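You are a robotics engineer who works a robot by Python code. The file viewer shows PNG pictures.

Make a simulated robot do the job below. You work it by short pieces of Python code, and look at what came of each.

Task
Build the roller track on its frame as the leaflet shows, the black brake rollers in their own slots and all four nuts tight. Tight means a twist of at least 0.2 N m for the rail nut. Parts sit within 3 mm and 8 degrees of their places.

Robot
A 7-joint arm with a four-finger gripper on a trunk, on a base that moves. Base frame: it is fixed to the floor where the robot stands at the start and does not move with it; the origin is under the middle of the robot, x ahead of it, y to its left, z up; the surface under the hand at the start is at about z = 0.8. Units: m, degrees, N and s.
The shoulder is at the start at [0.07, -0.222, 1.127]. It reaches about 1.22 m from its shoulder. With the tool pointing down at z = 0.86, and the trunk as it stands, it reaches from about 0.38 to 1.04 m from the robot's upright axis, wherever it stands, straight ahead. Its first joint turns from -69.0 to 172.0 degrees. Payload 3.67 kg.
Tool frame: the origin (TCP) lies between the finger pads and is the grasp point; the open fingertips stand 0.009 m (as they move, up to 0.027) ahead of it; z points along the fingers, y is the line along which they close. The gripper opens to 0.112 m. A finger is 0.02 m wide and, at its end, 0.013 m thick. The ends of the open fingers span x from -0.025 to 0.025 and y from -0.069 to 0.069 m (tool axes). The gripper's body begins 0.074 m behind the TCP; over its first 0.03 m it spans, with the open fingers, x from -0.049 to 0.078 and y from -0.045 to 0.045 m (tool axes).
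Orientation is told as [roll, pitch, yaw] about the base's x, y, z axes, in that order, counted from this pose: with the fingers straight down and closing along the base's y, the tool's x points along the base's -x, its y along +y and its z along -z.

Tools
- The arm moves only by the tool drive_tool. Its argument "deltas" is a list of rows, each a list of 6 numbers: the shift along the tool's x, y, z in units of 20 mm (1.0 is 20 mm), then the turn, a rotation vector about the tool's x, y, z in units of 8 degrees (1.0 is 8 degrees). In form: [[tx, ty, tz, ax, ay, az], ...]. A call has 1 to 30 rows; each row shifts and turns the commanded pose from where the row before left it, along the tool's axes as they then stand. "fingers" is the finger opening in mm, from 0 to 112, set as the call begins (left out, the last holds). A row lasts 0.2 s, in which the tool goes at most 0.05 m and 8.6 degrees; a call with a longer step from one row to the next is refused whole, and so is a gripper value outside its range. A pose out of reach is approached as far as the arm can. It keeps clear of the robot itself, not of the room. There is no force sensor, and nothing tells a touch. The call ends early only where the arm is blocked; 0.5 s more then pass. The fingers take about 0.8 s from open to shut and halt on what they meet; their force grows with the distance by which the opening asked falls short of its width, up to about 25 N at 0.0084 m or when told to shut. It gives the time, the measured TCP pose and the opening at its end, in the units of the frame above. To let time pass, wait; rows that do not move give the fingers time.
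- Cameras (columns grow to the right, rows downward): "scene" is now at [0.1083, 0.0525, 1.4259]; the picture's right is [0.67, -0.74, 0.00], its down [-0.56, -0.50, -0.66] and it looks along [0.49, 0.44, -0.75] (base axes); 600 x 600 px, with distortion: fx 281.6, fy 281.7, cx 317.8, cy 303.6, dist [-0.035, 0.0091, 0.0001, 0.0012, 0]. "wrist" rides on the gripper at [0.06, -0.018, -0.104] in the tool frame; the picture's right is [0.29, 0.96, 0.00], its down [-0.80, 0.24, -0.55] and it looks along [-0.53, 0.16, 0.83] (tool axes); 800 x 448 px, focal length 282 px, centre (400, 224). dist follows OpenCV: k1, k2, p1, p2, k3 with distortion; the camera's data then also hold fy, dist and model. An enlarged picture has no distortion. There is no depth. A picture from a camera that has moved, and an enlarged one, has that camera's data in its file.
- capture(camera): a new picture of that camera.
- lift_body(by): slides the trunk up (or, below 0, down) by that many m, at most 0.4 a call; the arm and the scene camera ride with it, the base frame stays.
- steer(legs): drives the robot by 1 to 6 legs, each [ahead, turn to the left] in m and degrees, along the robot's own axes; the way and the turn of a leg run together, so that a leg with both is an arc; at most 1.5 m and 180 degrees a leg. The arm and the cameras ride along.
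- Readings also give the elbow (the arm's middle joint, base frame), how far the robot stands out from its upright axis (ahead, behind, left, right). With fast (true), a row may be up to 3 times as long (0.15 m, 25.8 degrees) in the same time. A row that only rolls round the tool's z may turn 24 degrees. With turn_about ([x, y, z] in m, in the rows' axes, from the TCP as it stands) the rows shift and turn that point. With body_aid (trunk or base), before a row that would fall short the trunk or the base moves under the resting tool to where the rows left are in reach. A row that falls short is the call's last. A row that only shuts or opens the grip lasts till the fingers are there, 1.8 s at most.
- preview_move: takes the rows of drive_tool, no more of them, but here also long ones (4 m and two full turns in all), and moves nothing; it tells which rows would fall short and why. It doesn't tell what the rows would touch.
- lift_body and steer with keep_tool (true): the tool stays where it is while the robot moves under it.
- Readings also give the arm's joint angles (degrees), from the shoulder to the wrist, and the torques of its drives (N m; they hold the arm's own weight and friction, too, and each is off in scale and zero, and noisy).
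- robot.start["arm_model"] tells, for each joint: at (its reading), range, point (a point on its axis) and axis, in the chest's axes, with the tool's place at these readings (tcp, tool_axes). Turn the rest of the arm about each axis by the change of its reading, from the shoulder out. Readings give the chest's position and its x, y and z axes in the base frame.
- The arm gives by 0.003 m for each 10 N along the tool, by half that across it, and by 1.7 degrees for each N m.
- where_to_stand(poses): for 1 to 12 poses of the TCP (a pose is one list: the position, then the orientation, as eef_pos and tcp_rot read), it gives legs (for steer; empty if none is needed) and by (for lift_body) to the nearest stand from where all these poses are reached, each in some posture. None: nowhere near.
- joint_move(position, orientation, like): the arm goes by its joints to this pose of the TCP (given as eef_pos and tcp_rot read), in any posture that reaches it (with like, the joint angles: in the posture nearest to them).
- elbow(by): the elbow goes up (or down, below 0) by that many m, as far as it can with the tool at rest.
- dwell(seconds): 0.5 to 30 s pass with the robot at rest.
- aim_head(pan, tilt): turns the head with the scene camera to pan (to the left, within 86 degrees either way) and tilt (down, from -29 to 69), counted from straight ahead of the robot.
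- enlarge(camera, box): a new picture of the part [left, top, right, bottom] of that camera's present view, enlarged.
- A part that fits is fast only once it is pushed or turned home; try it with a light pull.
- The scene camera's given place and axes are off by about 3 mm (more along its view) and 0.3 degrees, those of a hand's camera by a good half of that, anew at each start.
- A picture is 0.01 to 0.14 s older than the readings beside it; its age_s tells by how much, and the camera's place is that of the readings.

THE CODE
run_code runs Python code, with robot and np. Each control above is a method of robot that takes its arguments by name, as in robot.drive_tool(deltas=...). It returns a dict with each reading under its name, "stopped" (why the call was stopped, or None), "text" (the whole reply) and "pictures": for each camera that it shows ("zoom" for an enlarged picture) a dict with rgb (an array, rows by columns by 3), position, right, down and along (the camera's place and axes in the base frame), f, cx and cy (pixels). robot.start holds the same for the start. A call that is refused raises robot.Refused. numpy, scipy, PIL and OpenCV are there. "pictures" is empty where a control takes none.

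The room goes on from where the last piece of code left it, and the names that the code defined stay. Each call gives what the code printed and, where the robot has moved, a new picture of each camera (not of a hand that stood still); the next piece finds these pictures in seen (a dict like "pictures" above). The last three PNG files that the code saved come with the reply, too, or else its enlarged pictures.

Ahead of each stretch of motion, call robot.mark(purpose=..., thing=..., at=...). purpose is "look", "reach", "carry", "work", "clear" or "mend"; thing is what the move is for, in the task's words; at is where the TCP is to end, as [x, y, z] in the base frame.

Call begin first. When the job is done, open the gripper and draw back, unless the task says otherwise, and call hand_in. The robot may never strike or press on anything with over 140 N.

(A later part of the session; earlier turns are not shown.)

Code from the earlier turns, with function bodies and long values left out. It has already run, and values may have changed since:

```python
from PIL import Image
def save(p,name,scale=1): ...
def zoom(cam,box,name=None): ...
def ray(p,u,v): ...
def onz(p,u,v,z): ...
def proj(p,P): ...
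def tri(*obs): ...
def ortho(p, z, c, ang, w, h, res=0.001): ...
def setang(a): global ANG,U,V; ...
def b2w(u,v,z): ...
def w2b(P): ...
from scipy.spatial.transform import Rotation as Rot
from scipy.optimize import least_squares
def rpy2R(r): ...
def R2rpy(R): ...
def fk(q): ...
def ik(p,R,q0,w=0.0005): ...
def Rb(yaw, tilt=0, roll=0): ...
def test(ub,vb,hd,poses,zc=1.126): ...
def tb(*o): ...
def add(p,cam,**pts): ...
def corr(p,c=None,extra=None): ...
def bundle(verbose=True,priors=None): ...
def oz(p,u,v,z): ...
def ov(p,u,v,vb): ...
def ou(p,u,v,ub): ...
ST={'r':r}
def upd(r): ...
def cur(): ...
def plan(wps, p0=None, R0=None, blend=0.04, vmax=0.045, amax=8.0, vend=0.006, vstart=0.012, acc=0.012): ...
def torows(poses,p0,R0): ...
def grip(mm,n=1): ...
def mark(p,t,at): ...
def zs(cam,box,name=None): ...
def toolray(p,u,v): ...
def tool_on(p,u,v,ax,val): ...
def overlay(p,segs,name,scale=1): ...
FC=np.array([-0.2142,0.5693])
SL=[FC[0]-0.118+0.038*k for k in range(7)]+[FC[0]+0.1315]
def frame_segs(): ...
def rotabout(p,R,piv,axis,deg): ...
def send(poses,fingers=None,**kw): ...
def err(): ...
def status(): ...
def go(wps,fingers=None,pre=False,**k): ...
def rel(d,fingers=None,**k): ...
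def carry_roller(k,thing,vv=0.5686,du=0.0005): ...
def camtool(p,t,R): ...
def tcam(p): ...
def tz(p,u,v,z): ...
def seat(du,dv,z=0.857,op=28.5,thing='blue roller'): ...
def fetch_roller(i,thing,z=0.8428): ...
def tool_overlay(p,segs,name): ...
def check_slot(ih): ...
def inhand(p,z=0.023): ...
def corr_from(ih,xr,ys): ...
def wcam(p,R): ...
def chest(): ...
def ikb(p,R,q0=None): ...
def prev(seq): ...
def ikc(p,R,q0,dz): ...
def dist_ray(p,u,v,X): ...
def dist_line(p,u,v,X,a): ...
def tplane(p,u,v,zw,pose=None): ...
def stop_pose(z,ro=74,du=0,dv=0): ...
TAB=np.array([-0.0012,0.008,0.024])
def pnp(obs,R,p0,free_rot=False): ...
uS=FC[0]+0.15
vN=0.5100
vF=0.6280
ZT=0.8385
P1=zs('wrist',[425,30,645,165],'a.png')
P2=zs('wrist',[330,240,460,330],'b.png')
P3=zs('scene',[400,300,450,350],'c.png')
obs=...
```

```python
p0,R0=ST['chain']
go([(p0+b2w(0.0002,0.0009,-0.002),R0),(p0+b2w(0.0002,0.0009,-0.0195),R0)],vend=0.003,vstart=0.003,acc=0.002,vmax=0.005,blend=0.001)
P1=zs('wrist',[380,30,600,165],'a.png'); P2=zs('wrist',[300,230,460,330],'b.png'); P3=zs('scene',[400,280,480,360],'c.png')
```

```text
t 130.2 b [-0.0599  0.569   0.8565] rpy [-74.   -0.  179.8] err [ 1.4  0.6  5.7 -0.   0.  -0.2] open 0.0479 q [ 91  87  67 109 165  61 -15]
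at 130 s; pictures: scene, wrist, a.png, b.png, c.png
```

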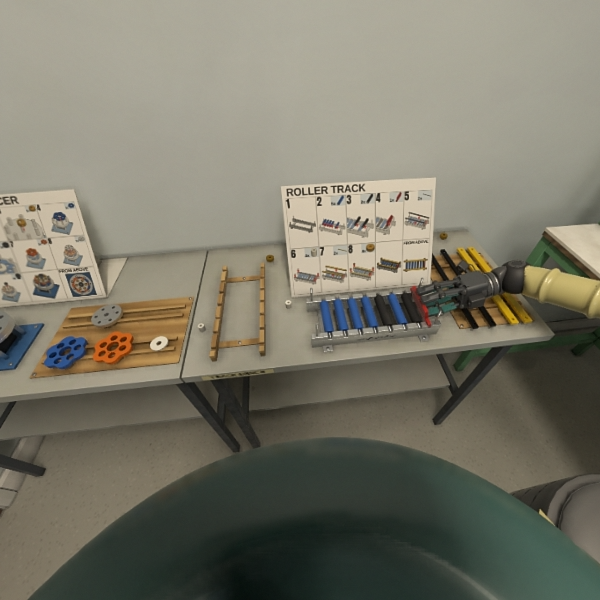

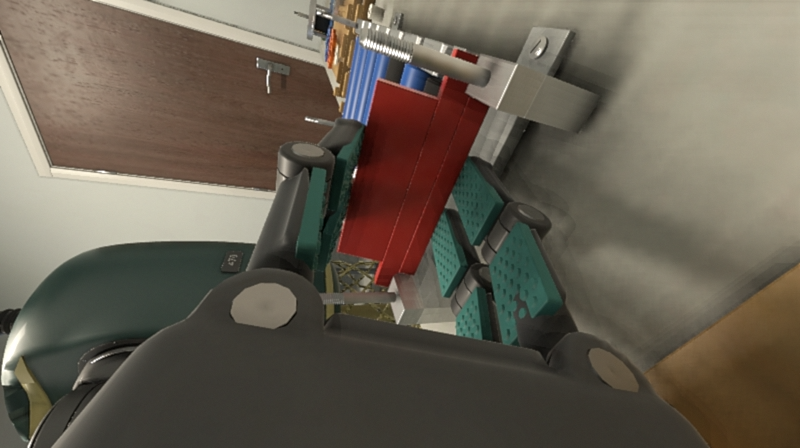

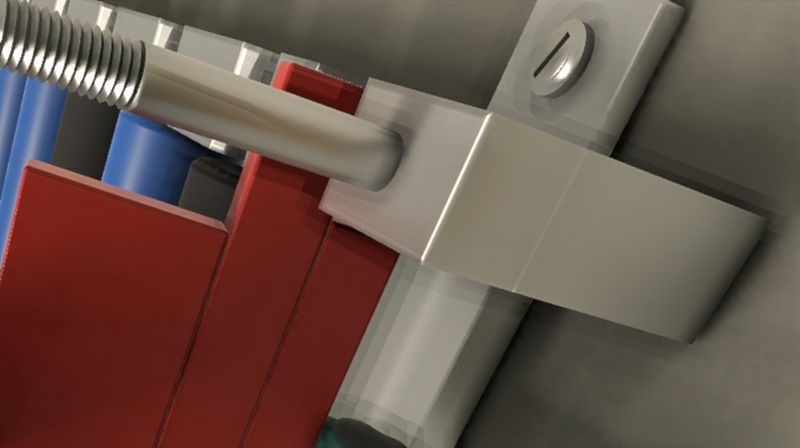

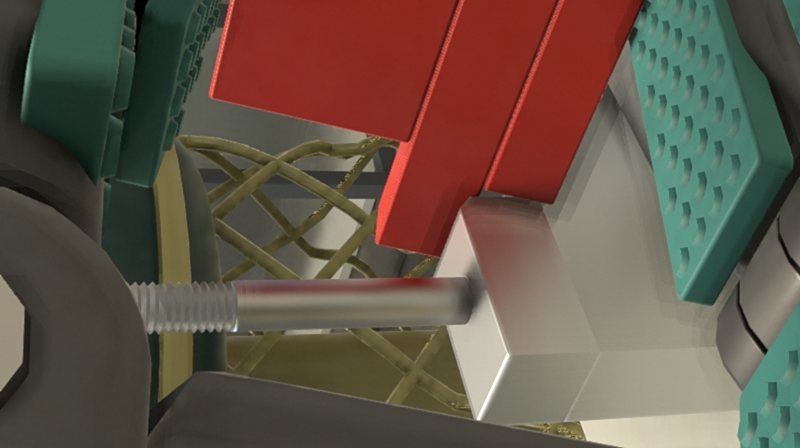

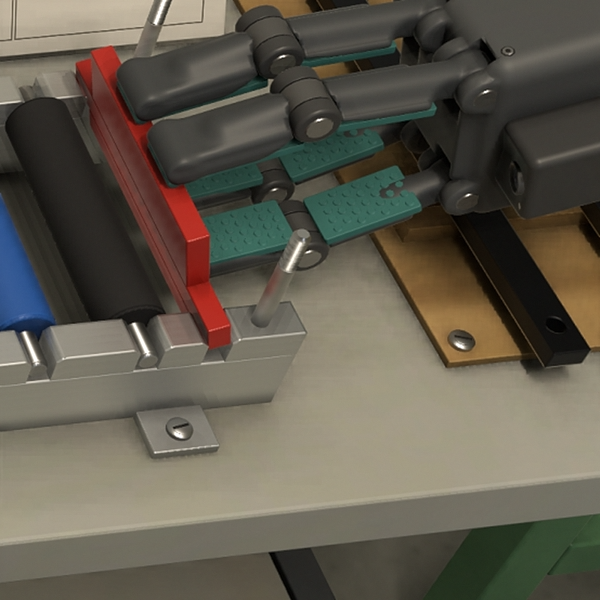

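```python
obs=[(P1,383,160,(uS,vF,ZT)),(P1,490,113,(uS+.015,vF+.007,ZT)),(P1,423,263,(uS+.015,vF-.007,ZT)),(P1,766,219,(uS+.015,vF+.007,0.8)),(P1,692,343,(uS+.015,vF-.007,0.8)),
(P2,467,301,(uS,vN,ZT)),(P2,479,421,(uS+.015,vN-.007,ZT)),(P2,507,355,(uS+.015,vN+.007,ZT))]
p,R,res,x=pnp(obs,cur()[1],cur()[0]); print(w2b(p),x.round(2),res.round(1))
print('tab centre',w2b(p+R@TAB),'body ends',w2b(p+R@[0.0492,0.0235,0.024]),w2b(p+R@[-0.0523,0.0235,0.024]))
print('finger',w2b(p+R@[0,0.037,0.022]),'body corner',w2b(p+R@[0,0.045,-0.1]))
print(ST['r']['text']); print('cam in tool',camtool(P1,*cur()))
P4=zs('scene',[408,308,448,348],'a.png')
```

```text
[-0.0591  0.5706  0.8546] [ 1.85 -0.19 -1.91  0.02  0.03  0.02] [-0.6  0.3  5.3 -1.2  1.5  1.5 -1.5 -1.5 -6.8 -0.5 -3.3 -6.1 -1.   7.1  4.6  0.4  0.8  1.   0.7]
tab centre [-0.0799  0.5695  0.8403] body ends [-0.0755  0.6199  0.8254] [-0.0759  0.5184  0.8254]
finger [-0.07    0.5706  0.813 ] body corner [0.0495 0.5702 0.8388]
clock: 130.2
eef_pos: [0.5039, 0.2709, 0.8565]
tcp_rot: [-74.0, 0.0, -158.0]
opening: 0.0479
joint angles: [91.3, 87.3, 67.0, 108.8, 165.4, 60.8, -14.9]
joint torques: [14.21, -5.96, 12.46, 2.77, -0.33, 0.52, 0.03]
elbow: [0.255, -0.2349, 1.0895]
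joints allow a turn about the tool's z of: [180.0, -150.0]
trunk travel left (down, up): [-0.558, 0.282]
robot x, y, heading: [-0.1731, 0.3837, 24.9]
stands out: [0.648, 0.28, 0.3, 0.817]
chest position: [-0.1715, 0.3826, 1.1015]
chest axes: [[0.9069, 0.4214, 0.0006], [-0.4214, 0.9069, 0.0008], [-0.0003, -0.001, 1.0]]
head pan, tilt: [-10.0, 48.0]
cam in tool [ 0.0616 -0.0161 -0.1042]
at 130 s; pictures: a.png
```

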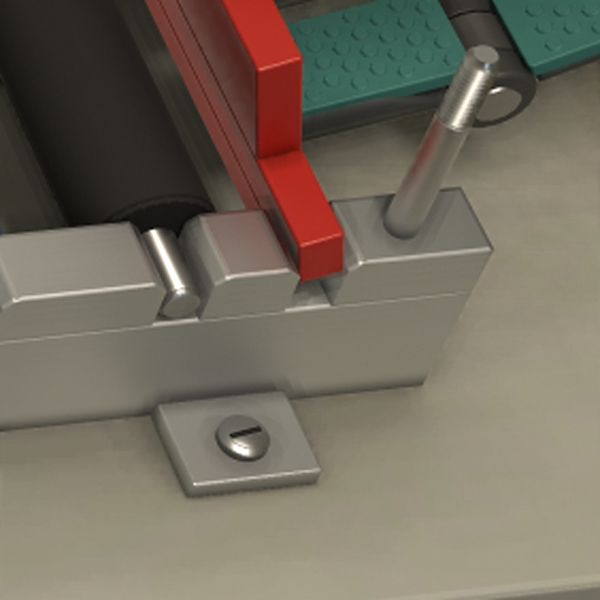

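```python
rel((-0.0007,0,-0.0035),vend=0.002,vstart=0.002)
print(ST['r']['joint torques'],ST['r']['chest position'])
P4=zs('scene',[408,308,448,348],'a.png'); P1=zs('wrist',[380,30,600,165],'b.png')
```

```text
t 130.8 b [-0.0608  0.57    0.8556] rpy [-74.4   0.  180. ] err [ 1.2  1.6  8.3  0.   0.4 -0. ] open 0.0479 q [ 89  87  69 108 166  61 -15] 
[9.79, -4.91, 9.11, 2.71, -1.78, -0.08, -0.29] [-0.1718, 0.3828, 1.1016]
at 131 s; pictures: scene, wrist, a.png, b.png
```

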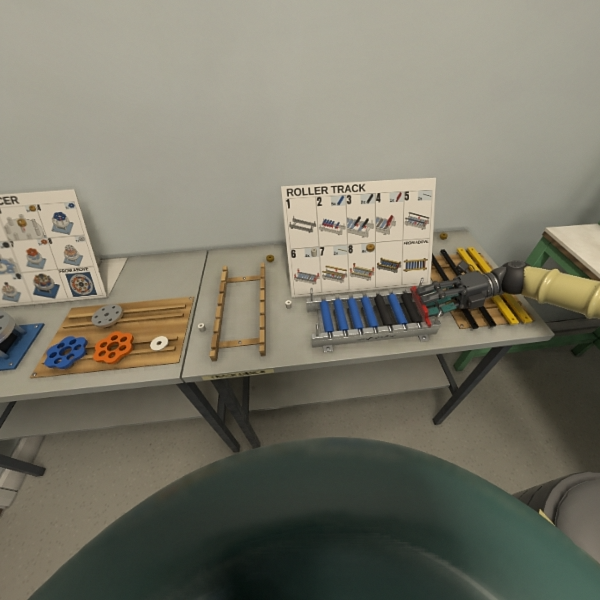

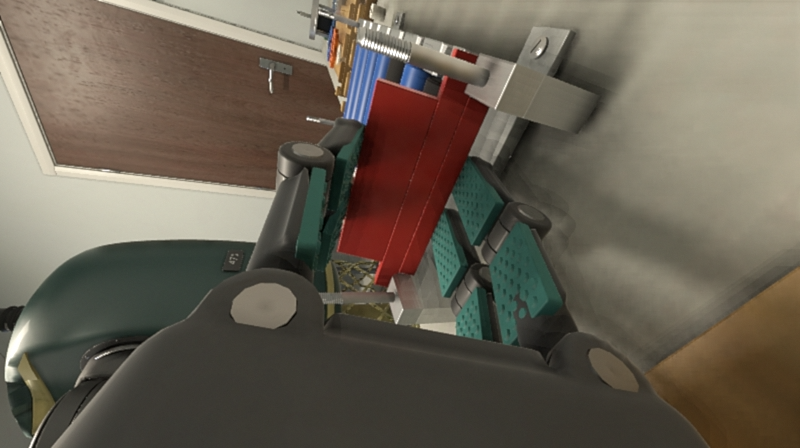

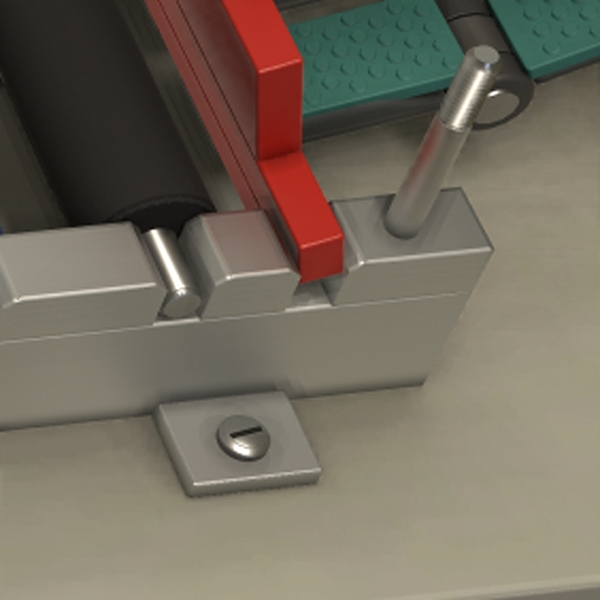

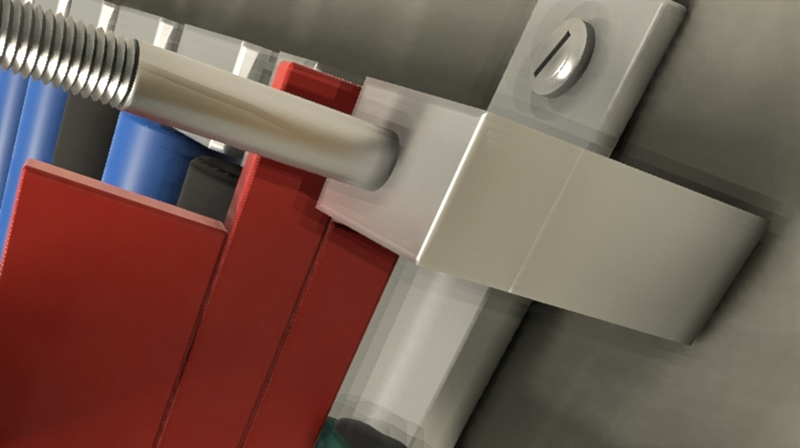

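```python
p0,R0=ST['chain']
mark('mend','red stop',p0+b2w(-0.0012,0,0.003))
go([(p0+b2w(-0.0006,0,0.0065),R0),(p0+b2w(-0.0012,0,0.0065),R0),(p0+b2w(-0.0012,0,0.003),R0)],vend=0.0015,vstart=0.003,vmax=0.003,blend=0.0003)
print(ST['r']['joint torques'],ST['r']['chest position'])
P4=zs('scene',[408,308,448,348],'a.png'); P1=zs('wrist',[380,30,600,165],'b.png')
```

```text
t 132.0 b [-0.0613  0.5699  0.8556] rpy [ -74.1   -0.1 -180. ] err [ 2.   1.5  5.3 -0.1  0.1  0. ] open 0.0479 q [ 89  87  69 109 165  61 -14] 
[13.27, -5.53, 12.64, 4.94, -0.13, -0.72, -0.27] [-0.1714, 0.3786, 1.102]
at 132 s; pictures: scene, wrist, a.png, b.png
```

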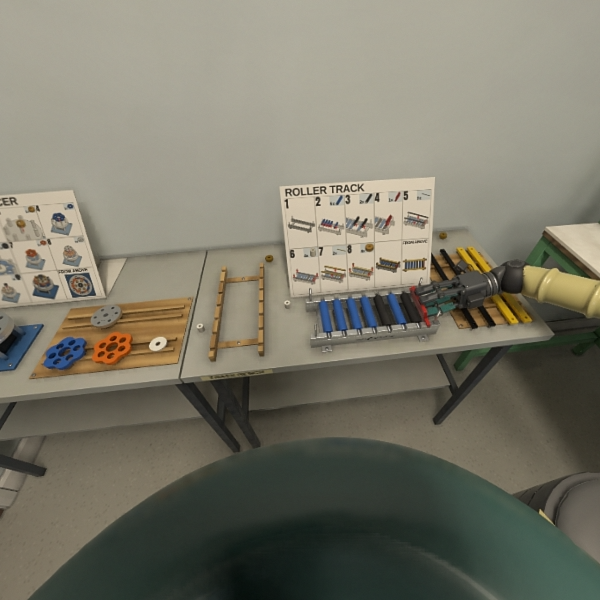

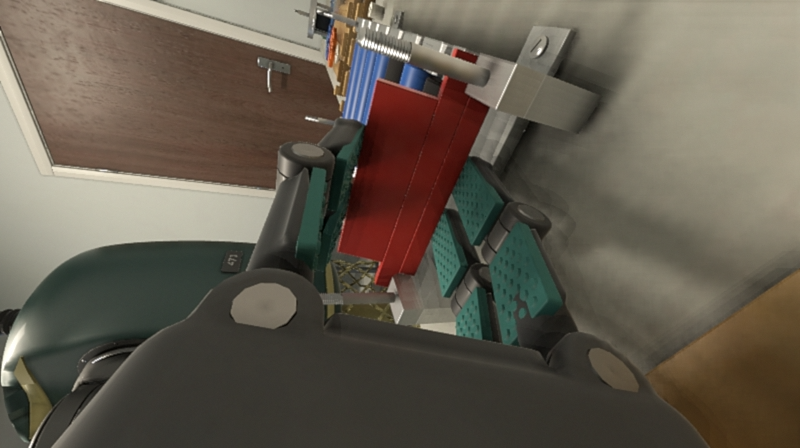

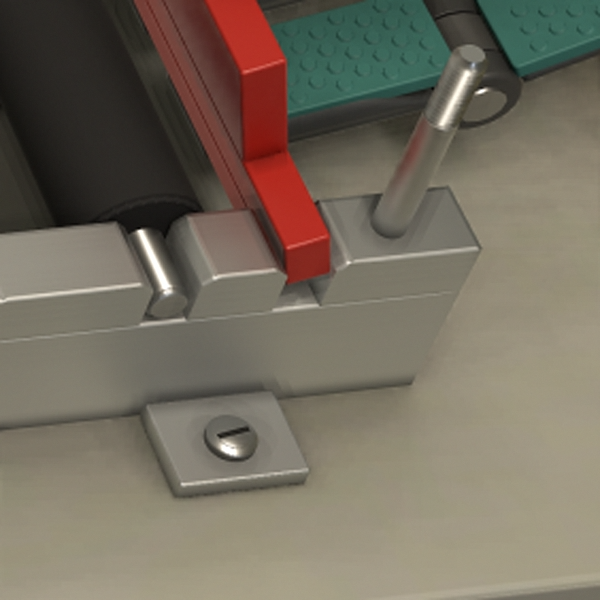

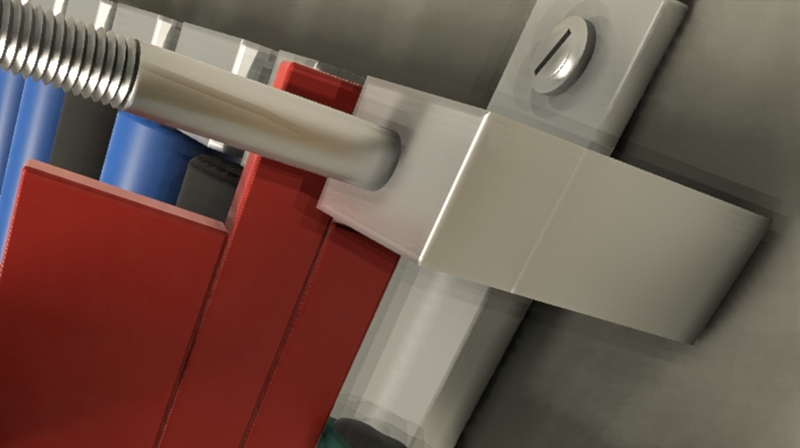

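```python
p0,R0=ST['chain']
mark('work','red stop',p0+b2w(0.011,0,-0.004))
rel((0.0022,0,0),vend=0.003,vstart=0.003)
grip(52)
print(ST['r']['joint torques'])
P4=zs('scene',[408,308,448,348],'b.png')
rel((0.005,0,-0.0015),vend=0.002,vstart=0.002,vmax=0.002)
print(ST['r']['joint torques'],ST['r']['chest position'])
P4=zs('scene',[398,283,463,348],'a.png'); P1=zs('wrist',[300,30,600,300],'c.png')
```

```text
t 132.4 b [-0.0613  0.57    0.8556] rpy [ -74.    -0.1 -179.8] err [-0.3  1.6  5.3 -0.1 -0.   0.1] open 0.0479 q [ 89  87  69 109 165  61 -14] 
t 133.2 b [-0.0608  0.569   0.8517] rpy [ -73.9   -0.1 -179.7] err [ 0.3  0.6  1.4 -0.1 -0.1  0.3] open 0.0522 q [ 86  87  72 109 165  61 -15] 
[19.46, -0.28, 19.44, 4.2, 1.66, 0.48, -0.05]
t 134.4 b [-0.0564  0.5707  0.8501] rpy [ -74.     0.  -179.8] err [-0.4  2.3  1.3  0.  -0.   0.3] open 0.0514 q [ 85  87  73 108 165  62 -15] 
[19.64, 2.12, 18.92, 3.15, 1.19, 0.27, -0.1] [-0.1708, 0.3829, 1.1005]
at 134 s; pictures: scene, wrist, b.png, a.png, c.png
```

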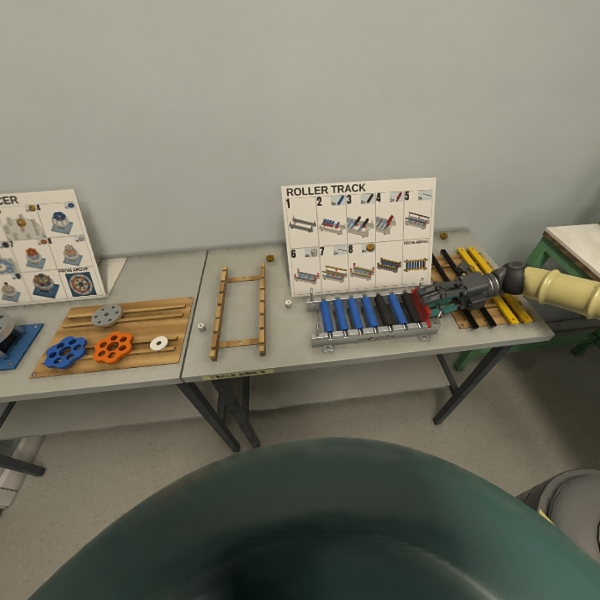

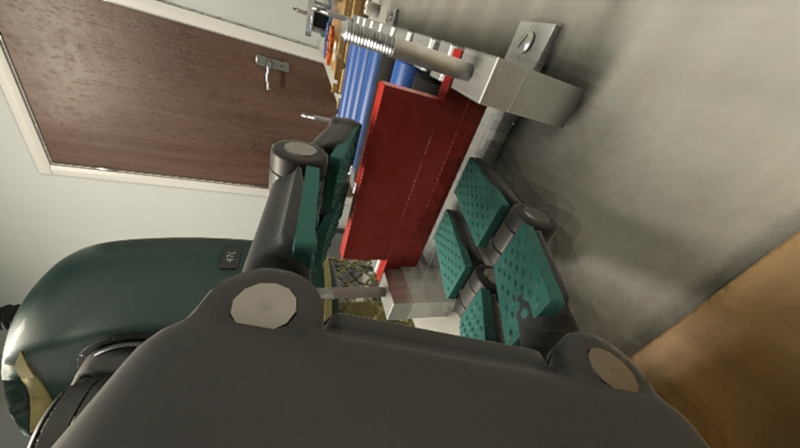

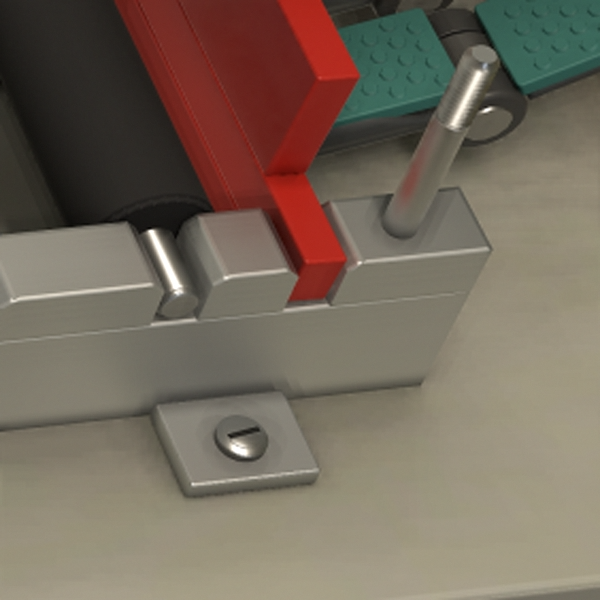

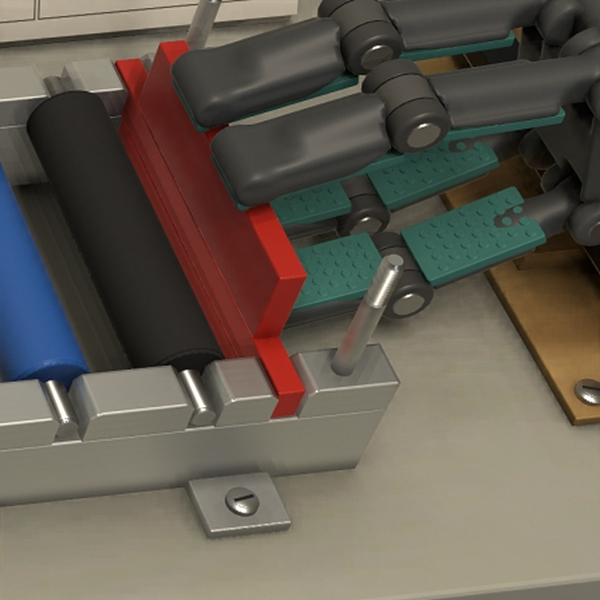

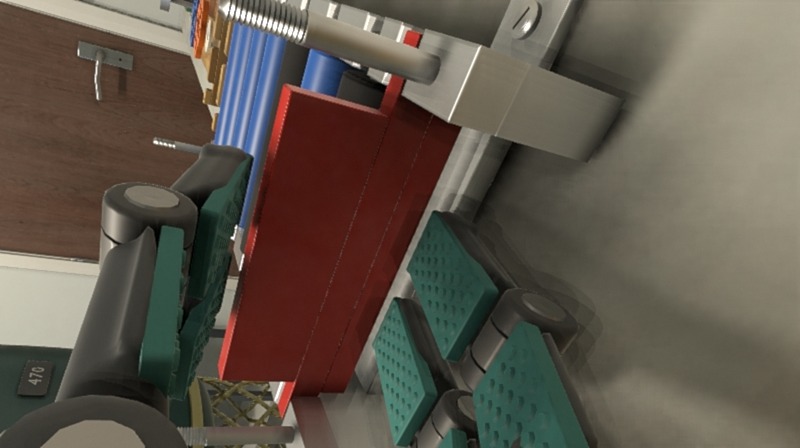

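```python
p0,R0=ST['chain']
mark('clear','red stop',p0+b2w(0.03,0,0.06))
go([(p0+b2w(0.018,0,0.004),R0),(p0+b2w(0.03,0,0.06),R0)],blend=0.01,vend=0.03)
T=b2w(0.051,0.6585,0.885)
mark('reach','black strip',b2w(0.051,0.6585,0.842))
go([(b2w(0.035,0.61,0.95),Rb(-180,0,20)),(b2w(0.051,0.6585,0.915),Rb(-180)),(T,Rb(-180))],fingers=28,blend=[0.05,0.02],vstart=0.02)
a=zs('wrist',[280,0,620,330],'a.png'); b=zs('scene',[400,225,540,365],'b.png'); c=zs('scene',[300,270,440,370],'c.png')
```

```text
t 136.0 b [-0.0261  0.5711  0.9102] rpy [ -73.9    0.  -179.8] err [-0.1  2.7  1.4  0.  -0.1  0.1] open 0.0514 q [ 90  90  75 108 164  67  -8] 
t 139.2 b [0.0492 0.6588 0.8872] rpy [  -0.2    0.  -179.9] err [-1.8  0.3  2.2 -0.   0.2  0. ] open 0.0278 q [101  77  78 109  92  88  34]
at 139 s; pictures: scene, wrist, a.png, b.png, c.png
```

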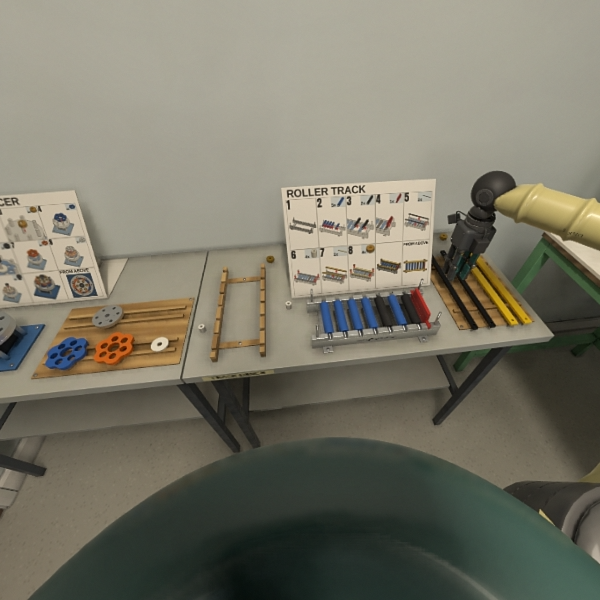

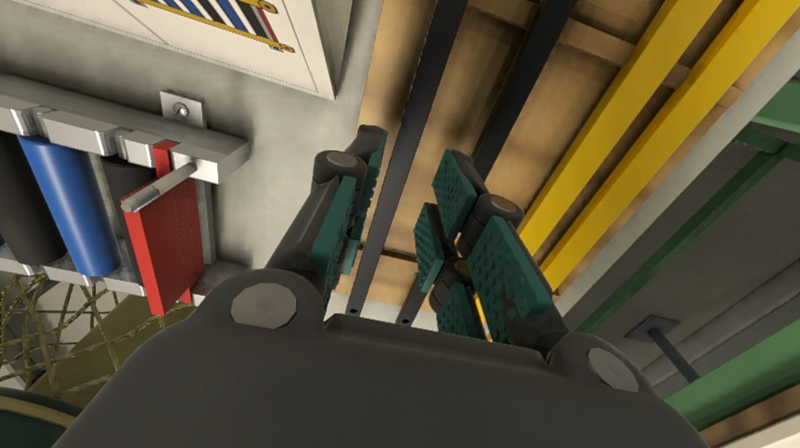

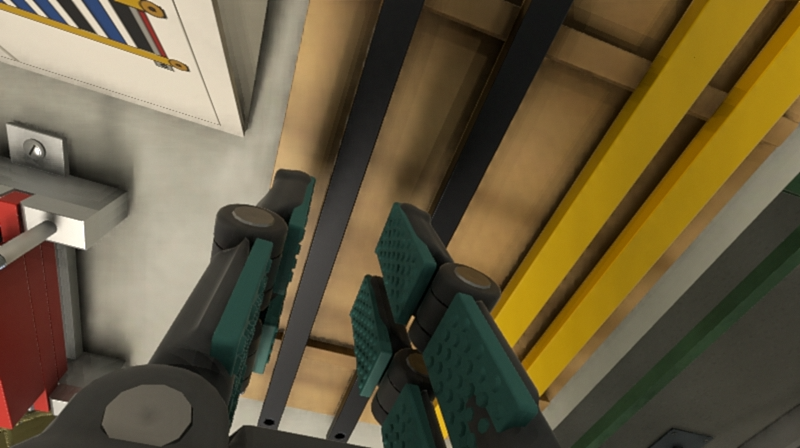

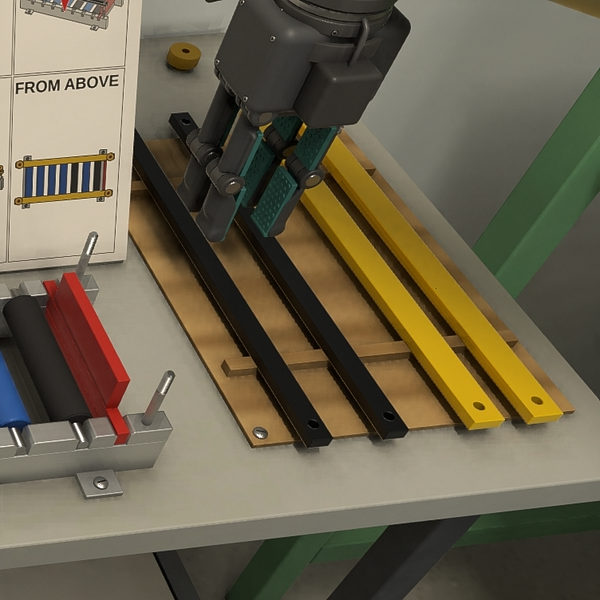

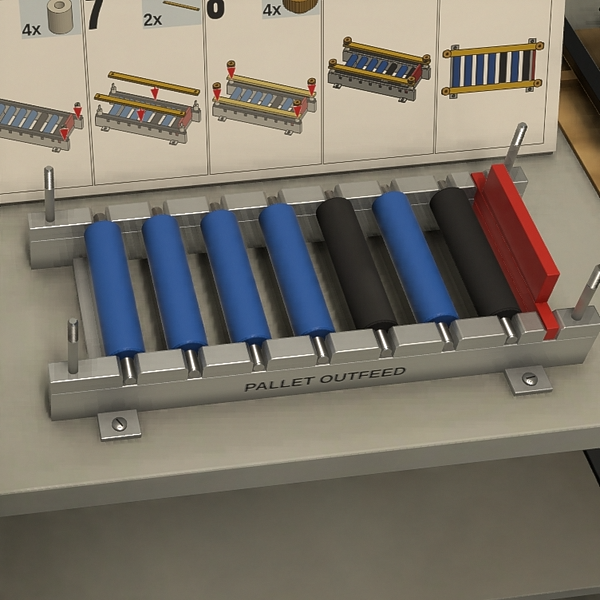

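```python
h=zs('wrist',[325,270,425,326],'a.png')
for zt in (0.064,0.066): print(zt,'hole',tz(a,270,422,zt),tz(a,339,436,zt),'edges',tz(a,384,0,zt),tz(a,424,0,zt),tz(a,317,230,zt),tz(a,344,230,zt),tz(a,269,392,zt),tz(a,289,396,zt))
obs=[(a,35,149,(-0.089,0.646,0.8058)),(a,85,247,(uS+.015,vF-.007,ZT)),(a,86,216,(uS+.015,vF+.007,ZT))]
print(oz(b,314,423,0.821),oz(b,389,415,0.821),oz(b,479,406,0.821),oz(b,537,400,0.821))
```

```text
0.064 hole [-0.148  0.001  0.064] [-0.1484  0.0491  0.064 ] edges [ 0.0796 -0.0061  0.064 ] [0.0836 0.0072 0.064 ] [-0.0087 -0.0055  0.064 ] [-0.005   0.0066  0.064 ] [-0.1206 -0.0053  0.064 ] [-0.1204  0.0074  0.064 ]
0.066 hole [-0.1505  0.0012  0.066 ] [-0.1509  0.0499  0.066 ] edges [ 0.0798 -0.0059  0.066 ] [0.0839 0.0075 0.066 ] [-0.0095 -0.0054  0.066 ] [-0.0058  0.0069  0.066 ] [-0.1227 -0.0052  0.066 ] [-0.1226  0.0077  0.066 ]
[0.0525 0.5095 0.821 ] [0.1024 0.5095 0.821 ] [0.1628 0.5092 0.821 ] [0.2022 0.509  0.821 ]
at 139 s; pictures: a.png
```

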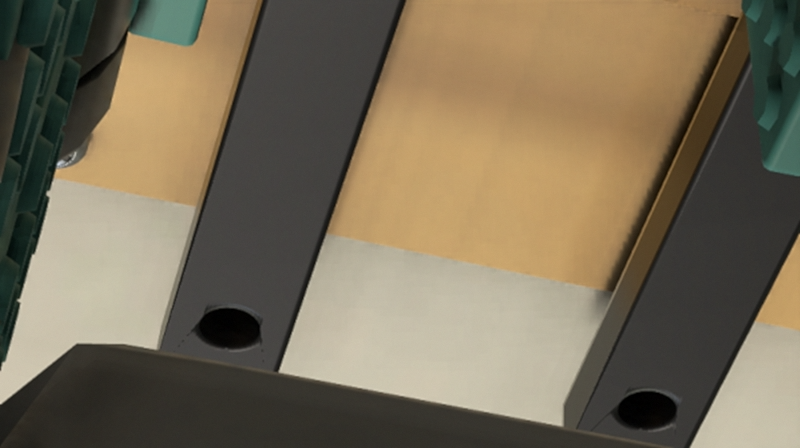

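```python
rel((0.001,-0.0003,-0.045))
grip(4)
a=zs('wrist',[320,0,520,330],'a.png'); b=zs('scene',[430,245,510,335],'b.png')
```

```text
t 140.5 b [0.051  0.6608 0.8426] rpy [  -0.2    0.  -179.9] err [-1.   2.6  2.6 -0.   0.2  0. ] open 0.0278 q [101  76  72 108  90  82  34] 
t 141.0 b [0.0508 0.6614 0.8413] rpy [  -0.2    0.  -179.9] err [-1.2  3.2  1.3 -0.   0.2  0. ] open 0.0141 q [101  76  72 108  90  82  34]
at 141 s; pictures: scene, wrist, a.png, b.png
```

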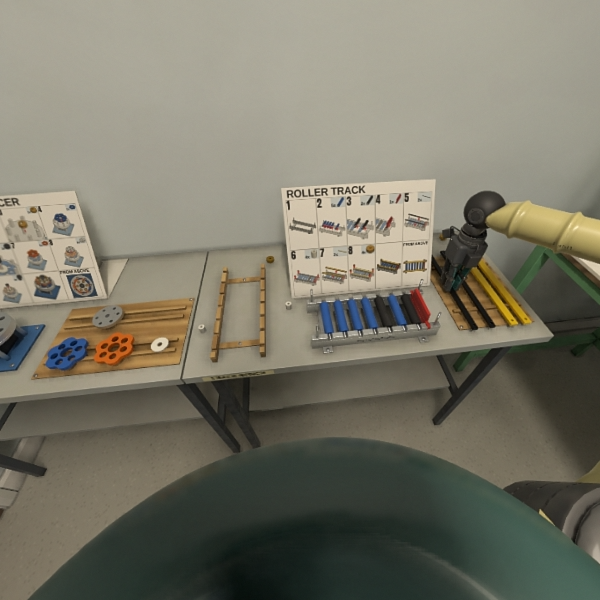

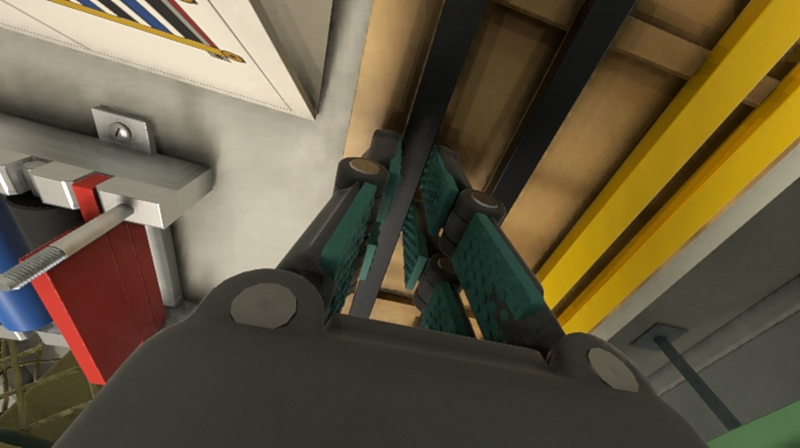

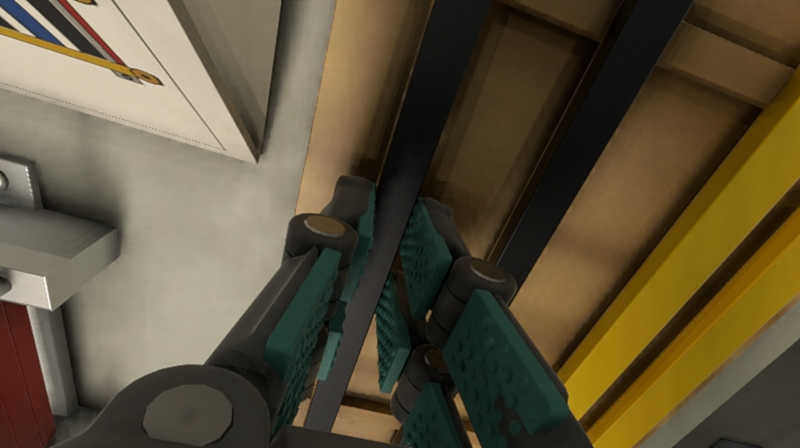

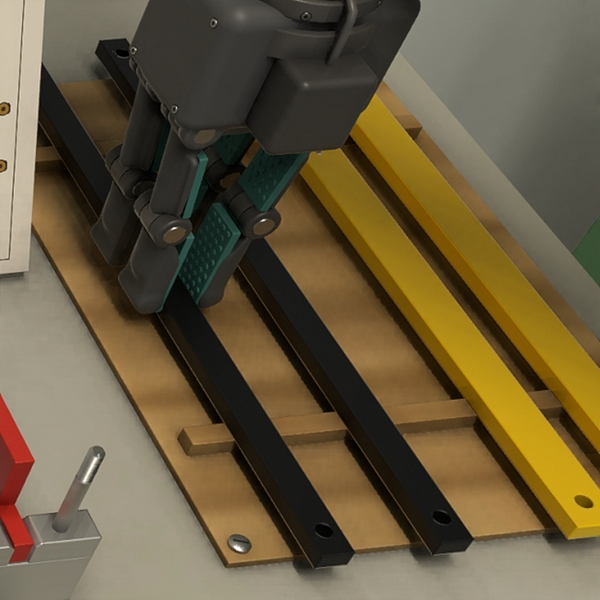

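```python
def carry_bar(v,thing,zh=0.919,du=0.0,dv=0.0,zend=0.873):
    p0,R0=ST['chain']; b0=w2b(p0)
    T=b2w(FC[0]+du,v+dv,zh)
    mark('carry',thing,b2w(FC[0]+du,v+dv,zend))
    go([(b2w(b0[0],b0[1]-0.01,0.94),Rb(-180)),(b2w(b0[0]-0.02,0.555,0.955),Rb(-175)),(b2w(FC[0]+du+0.02,min(v,0.60),0.955),Rb(-97)),(T+[0,0,0.018],Rb(-90)),(T,Rb(-90))],blend=[0.04,0.04,0.03,0.01])
def view_bar(v,z=0.886):
    out=[]
    for i,u in enumerate((FC[0]-0.15,FC[0]+0.15)):
        s=robot.capture(camera='scene')['pictures']['scene']; s['cam']='s'
        c=proj(corr(s),b2w(u,v,z))[0]; x,y=int(c[0]),int(c[1])
        out.append(zs('scene',[x-20,y-20,x+20,y+20]))
    Image.fromarray(np.hstack([o['rgb'] for o in out]).astype(np.uint8)).save('a.png')
    return out
carry_bar(vF,'black strip',du=-0.0005)
EL,ER=view_bar(vF); w=zs('wrist',[250,0,600,330],'b.png')
```

```text
t 145.4 b [-0.2162  0.6289  0.9195] rpy [ -0.2   0.  -89.7] err [-1.5  0.9  0.5 -0.2 -0.   0.2] open 0.0141 q [102  57  78 120  95  85 -25]
at 145 s; pictures: scene, wrist, a.png, b.png
```

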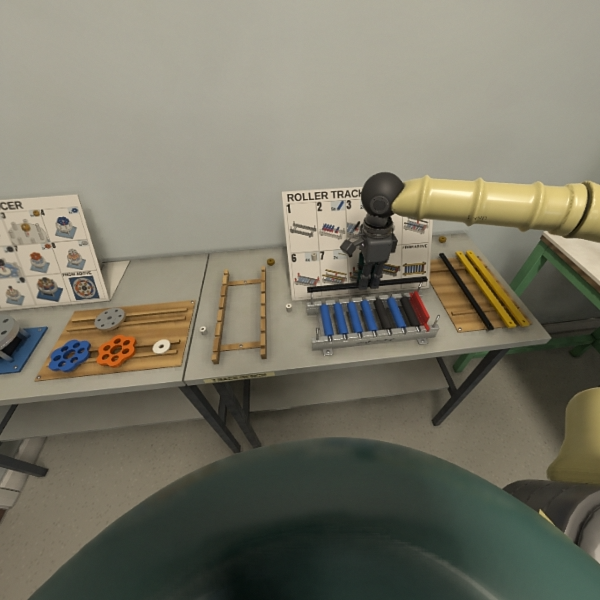

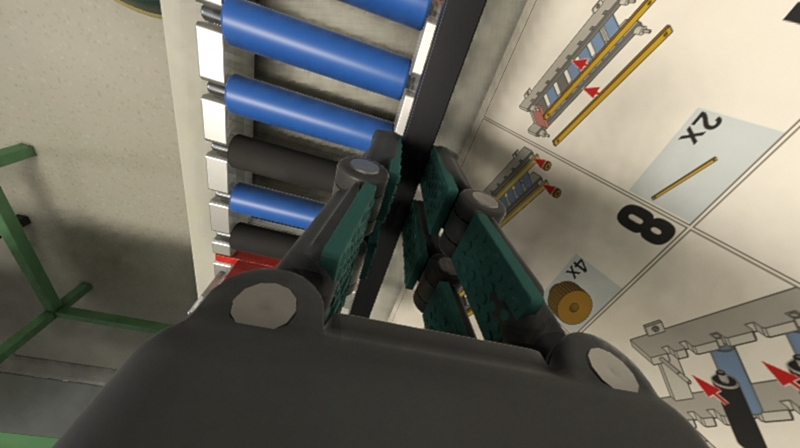

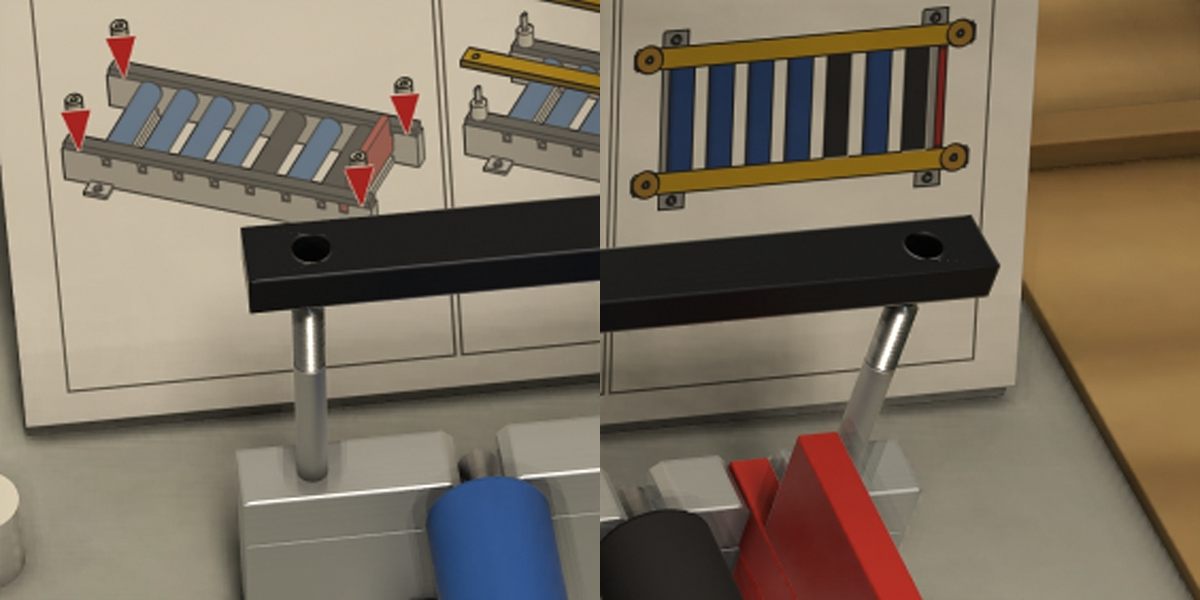

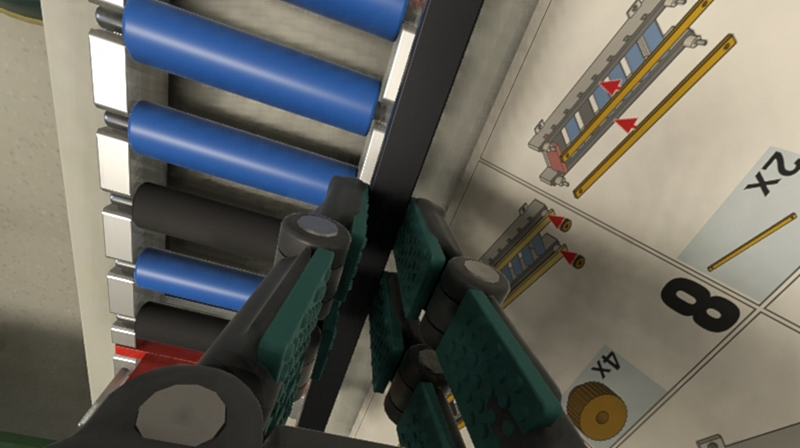

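```python
w1=zs('wrist',[370,0,520,150],'b.png'); w2=zs('wrist',[170,0,290,300],'c.png'); w3=zs('wrist',[320,240,440,320],'a.png')
for z in (0.897,0.898,0.899): print(z,oz(EL,311,248,z),oz(ER,323,245,z))
print('studs',ov(EL,313,474,vF),ov(EL,310,370,vF),ov(ER,280,367,vF),oz(EL,313,474,ZT))
```

```text
0.897 [-0.3631  0.6305  0.897 ] [-0.0615  0.6316  0.897 ]
0.898 [-0.3632  0.6295  0.898 ] [-0.0622  0.6306  0.898 ]
0.899 [-0.3633  0.6285  0.899 ] [-0.0629  0.6296  0.899 ]
studs [-0.364   0.628   0.8388] [-0.3641  0.628   0.8677] [-0.0633  0.628   0.8689] [-0.364   0.6283  0.8385]
at 145 s; pictures: b.png, c.png, a.png
```

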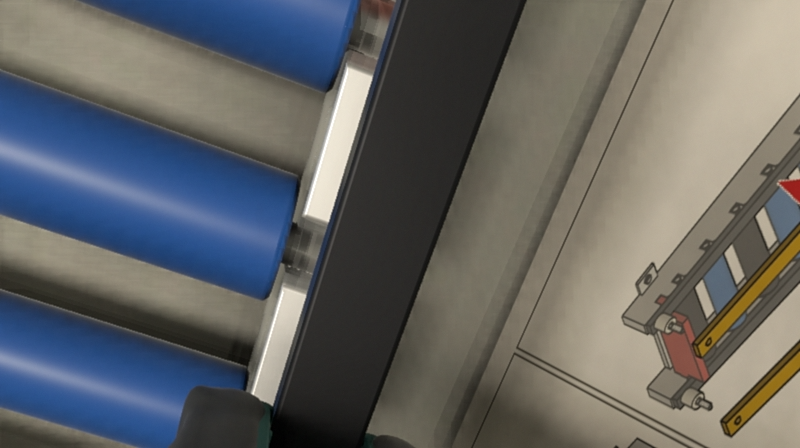

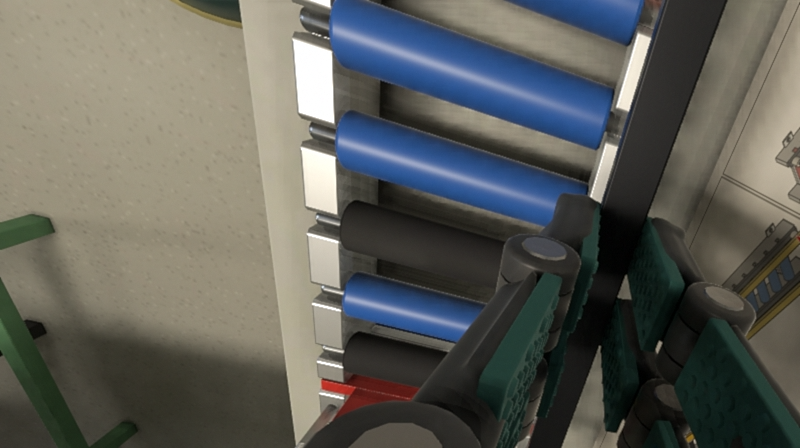

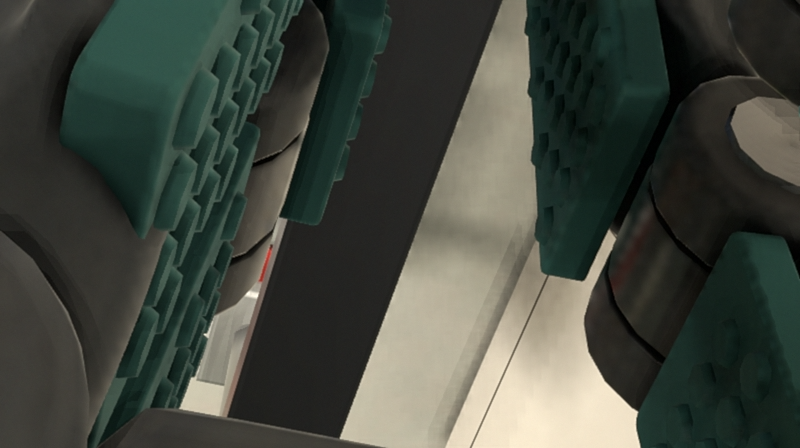

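```python
def lines_fit(obs,R,p0):
    # obs: (pic,u,v,v_bench,z_bench): pixel lies on a line along U. Solve dv,dz,dyaw of the hand
    def pose(x): return p0+b2w(0,x[0],x[1])/1000, Rot.from_euler('z',x[2],degrees=True).as_matrix()@R
    def f(x):
        t,Rr=pose(x); r=[]
        for p,u,v,vb,zb in obs:
            o,d=ray(tcam(p),u,v); o=t+Rr@o; d=Rr@d; r.append((w2b(o+d*(zb-o[2])/d[2])[1]-vb)*1000)
        return np.r_[r,x[1]*0.1]
    s=least_squares(f,np.zeros(3)); return pose(s.x)+(s.x,s.fun)
obs=[(w1,*q,vF-0.007,ZT) for q in [(345,63),(303,217),(283,287),(253,395)]]+[(w2,*q,vN-0.007,ZT) for q in [(293,38),(301,145),(307,232),(313,302),(318,358)]]+[(w2,*q,vN+0.007,ZT) for q in [(330,50),(335,155),(338,240),(341,307),(343,362)]]
t,R,x,res=lines_fit(obs,cur()[1],cur()[0]); print(w2b(t),x,res.round(1))
for zt in (0.020,0.021):
    Lp=[tz(w1,408,0,zt),tz(w1,283,400,zt),tz(w3,290,222,zt),tz(w3,235,415,zt)]; Rp=[tz(w1,526,0,zt),tz(w1,366,432,zt),tz(w3,502,0,zt),tz(w3,341,438,zt)]
    print(np.array(Lp)[:,:2].T,np.array(Rp)[:,:2].T)
    k=(np.polyfit(np.array(Lp)[:,0],np.array(Lp)[:,1],1)+np.polyfit(np.array(Rp)[:,0],np.array(Rp)[:,1],1))/2
    print([w2b(t+R@[x_,np.polyval(k,x_),zt]) for x_ in (0.15,-0.15)])
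```

```text
[-0.2162  0.6286  0.9171] [-0.2638 -2.4041 -0.301 ] [-0.3  0.1  0.1  0.4  0.7  0.5  0.1  0.3  0.6 -0.8 -0.4 -0.6 -0.4 -0.5 -0.2]
[[ 0.0755  0.0273 -0.0645 -0.0977]
 [-0.0062 -0.0063 -0.0064 -0.0059]] [[ 0.0795  0.0264 -0.029  -0.0981]
 [ 0.0069  0.007   0.007   0.0073]]
[array([-0.3662,  0.6288,  0.8971]), array([-0.0662,  0.6291,  0.8971])]
[[ 0.0756  0.0271 -0.0655 -0.0989]
 [-0.0061 -0.0062 -0.0063 -0.0058]] [[ 0.0796  0.0262 -0.0297 -0.0994]
 [ 0.0071  0.0072  0.0072  0.0075]]
[array([-0.3662,  0.629 ,  0.8961]), array([-0.0662,  0.6292,  0.8961])]
at 145 s; pictures: none, as the robot has not moved
```

```python
def down_bar(du,dv,dyaw,dz,pre=0.0015):
    p0,R0=ST['chain']; R1=Rot.from_euler('z',dyaw,degrees=True).as_matrix()@R0
    go([(p0+b2w(du,dv,-pre),R1),(p0+b2w(du,dv,dz),R1)],vend=0.002,vstart=0.002,acc=0.001,vmax=0.004,blend=0.0005)
    print(ST['r']['joint torques'])
print(ST['r']['joint torques'])
down_bar(-0.0008,-0.0012,-0.1,-0.0085)
EL,ER=view_bar(vF)
```

```text
[34.36, -7.61, 18.78, 0.07, 0.13, -0.02, -0.02]
t 146.6 b [-0.2179  0.6267  0.9131] rpy [ -0.2   0.  -89.8] err [-2.4 -0.1  2.6 -0.2 -0.   0.2] open 0.0141 q [102  57  78 120  95  85 -25] 
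[35.01, -8.53, 18.63, -0.35, 0.04, -0.04, -0.2]
at 147 s; pictures: scene, wrist, a.png
```

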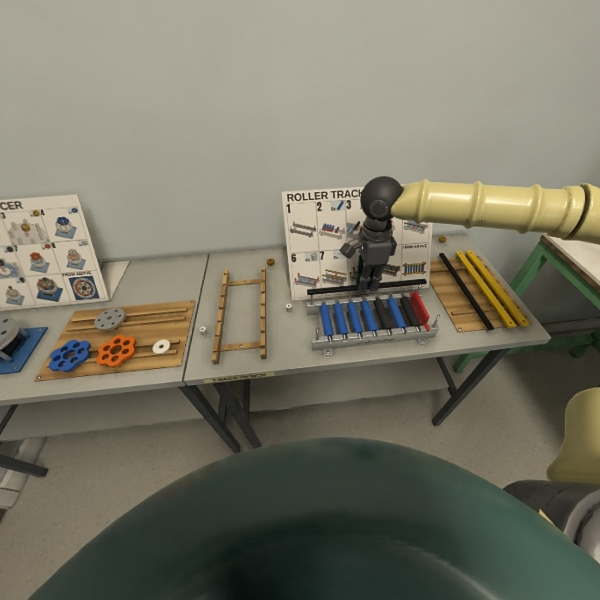

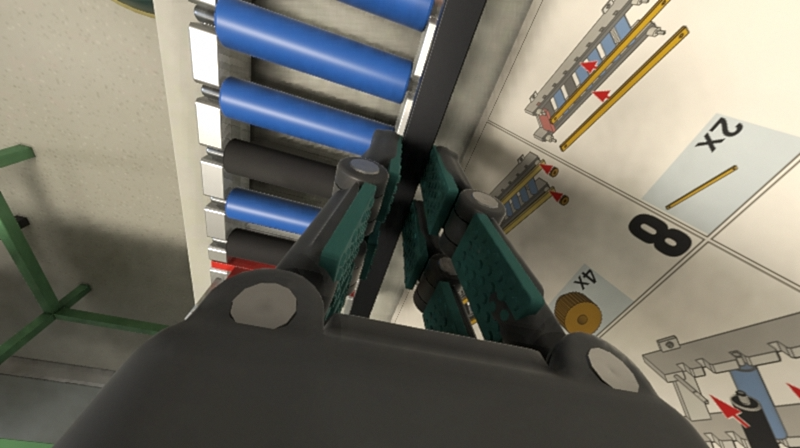

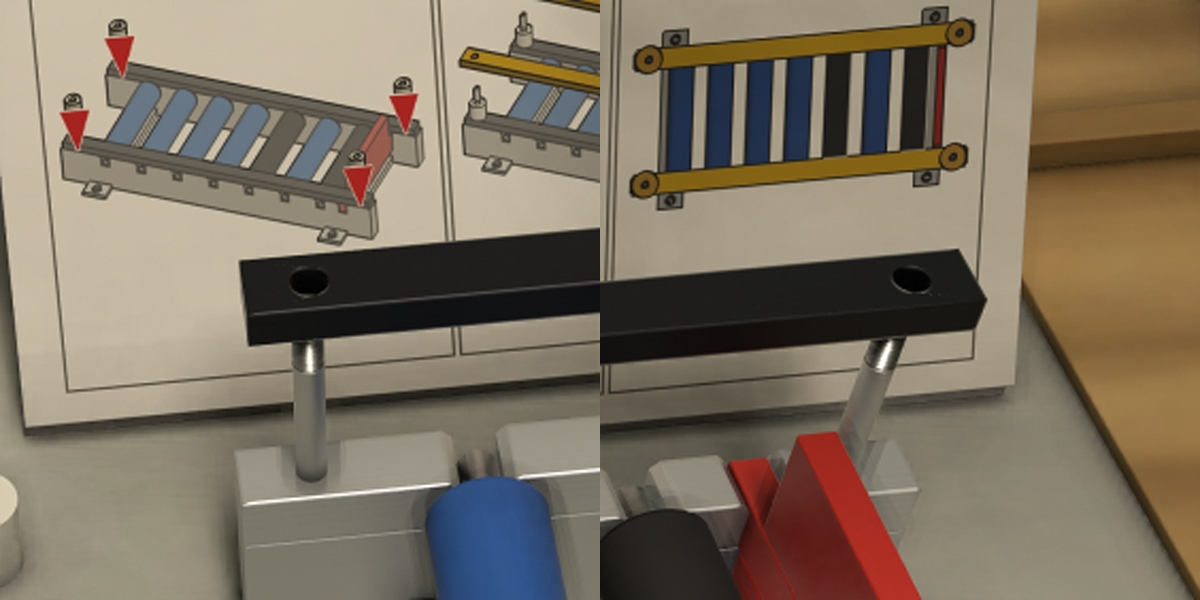

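```python
rel((0,0,-0.0392),vmax=0.008,vstart=0.004,vend=0.003,acc=0.003)
print(ST['r']['joint torques'])
EL,ER=view_bar(vF,0.86)
```

```text
t 148.2 b [-0.217   0.6271  0.8719] rpy [ -0.4  -0.7 -90. ] err [-1.5  0.3  0.6 -0.4 -0.7  0.1] open 0.0141 q [100  57  75 120  92  82 -24] 
[33.08, -5.48, 18.82, -0.27, 0.0, 0.0, -0.31]
at 148 s; pictures: scene, wrist, a.png
```

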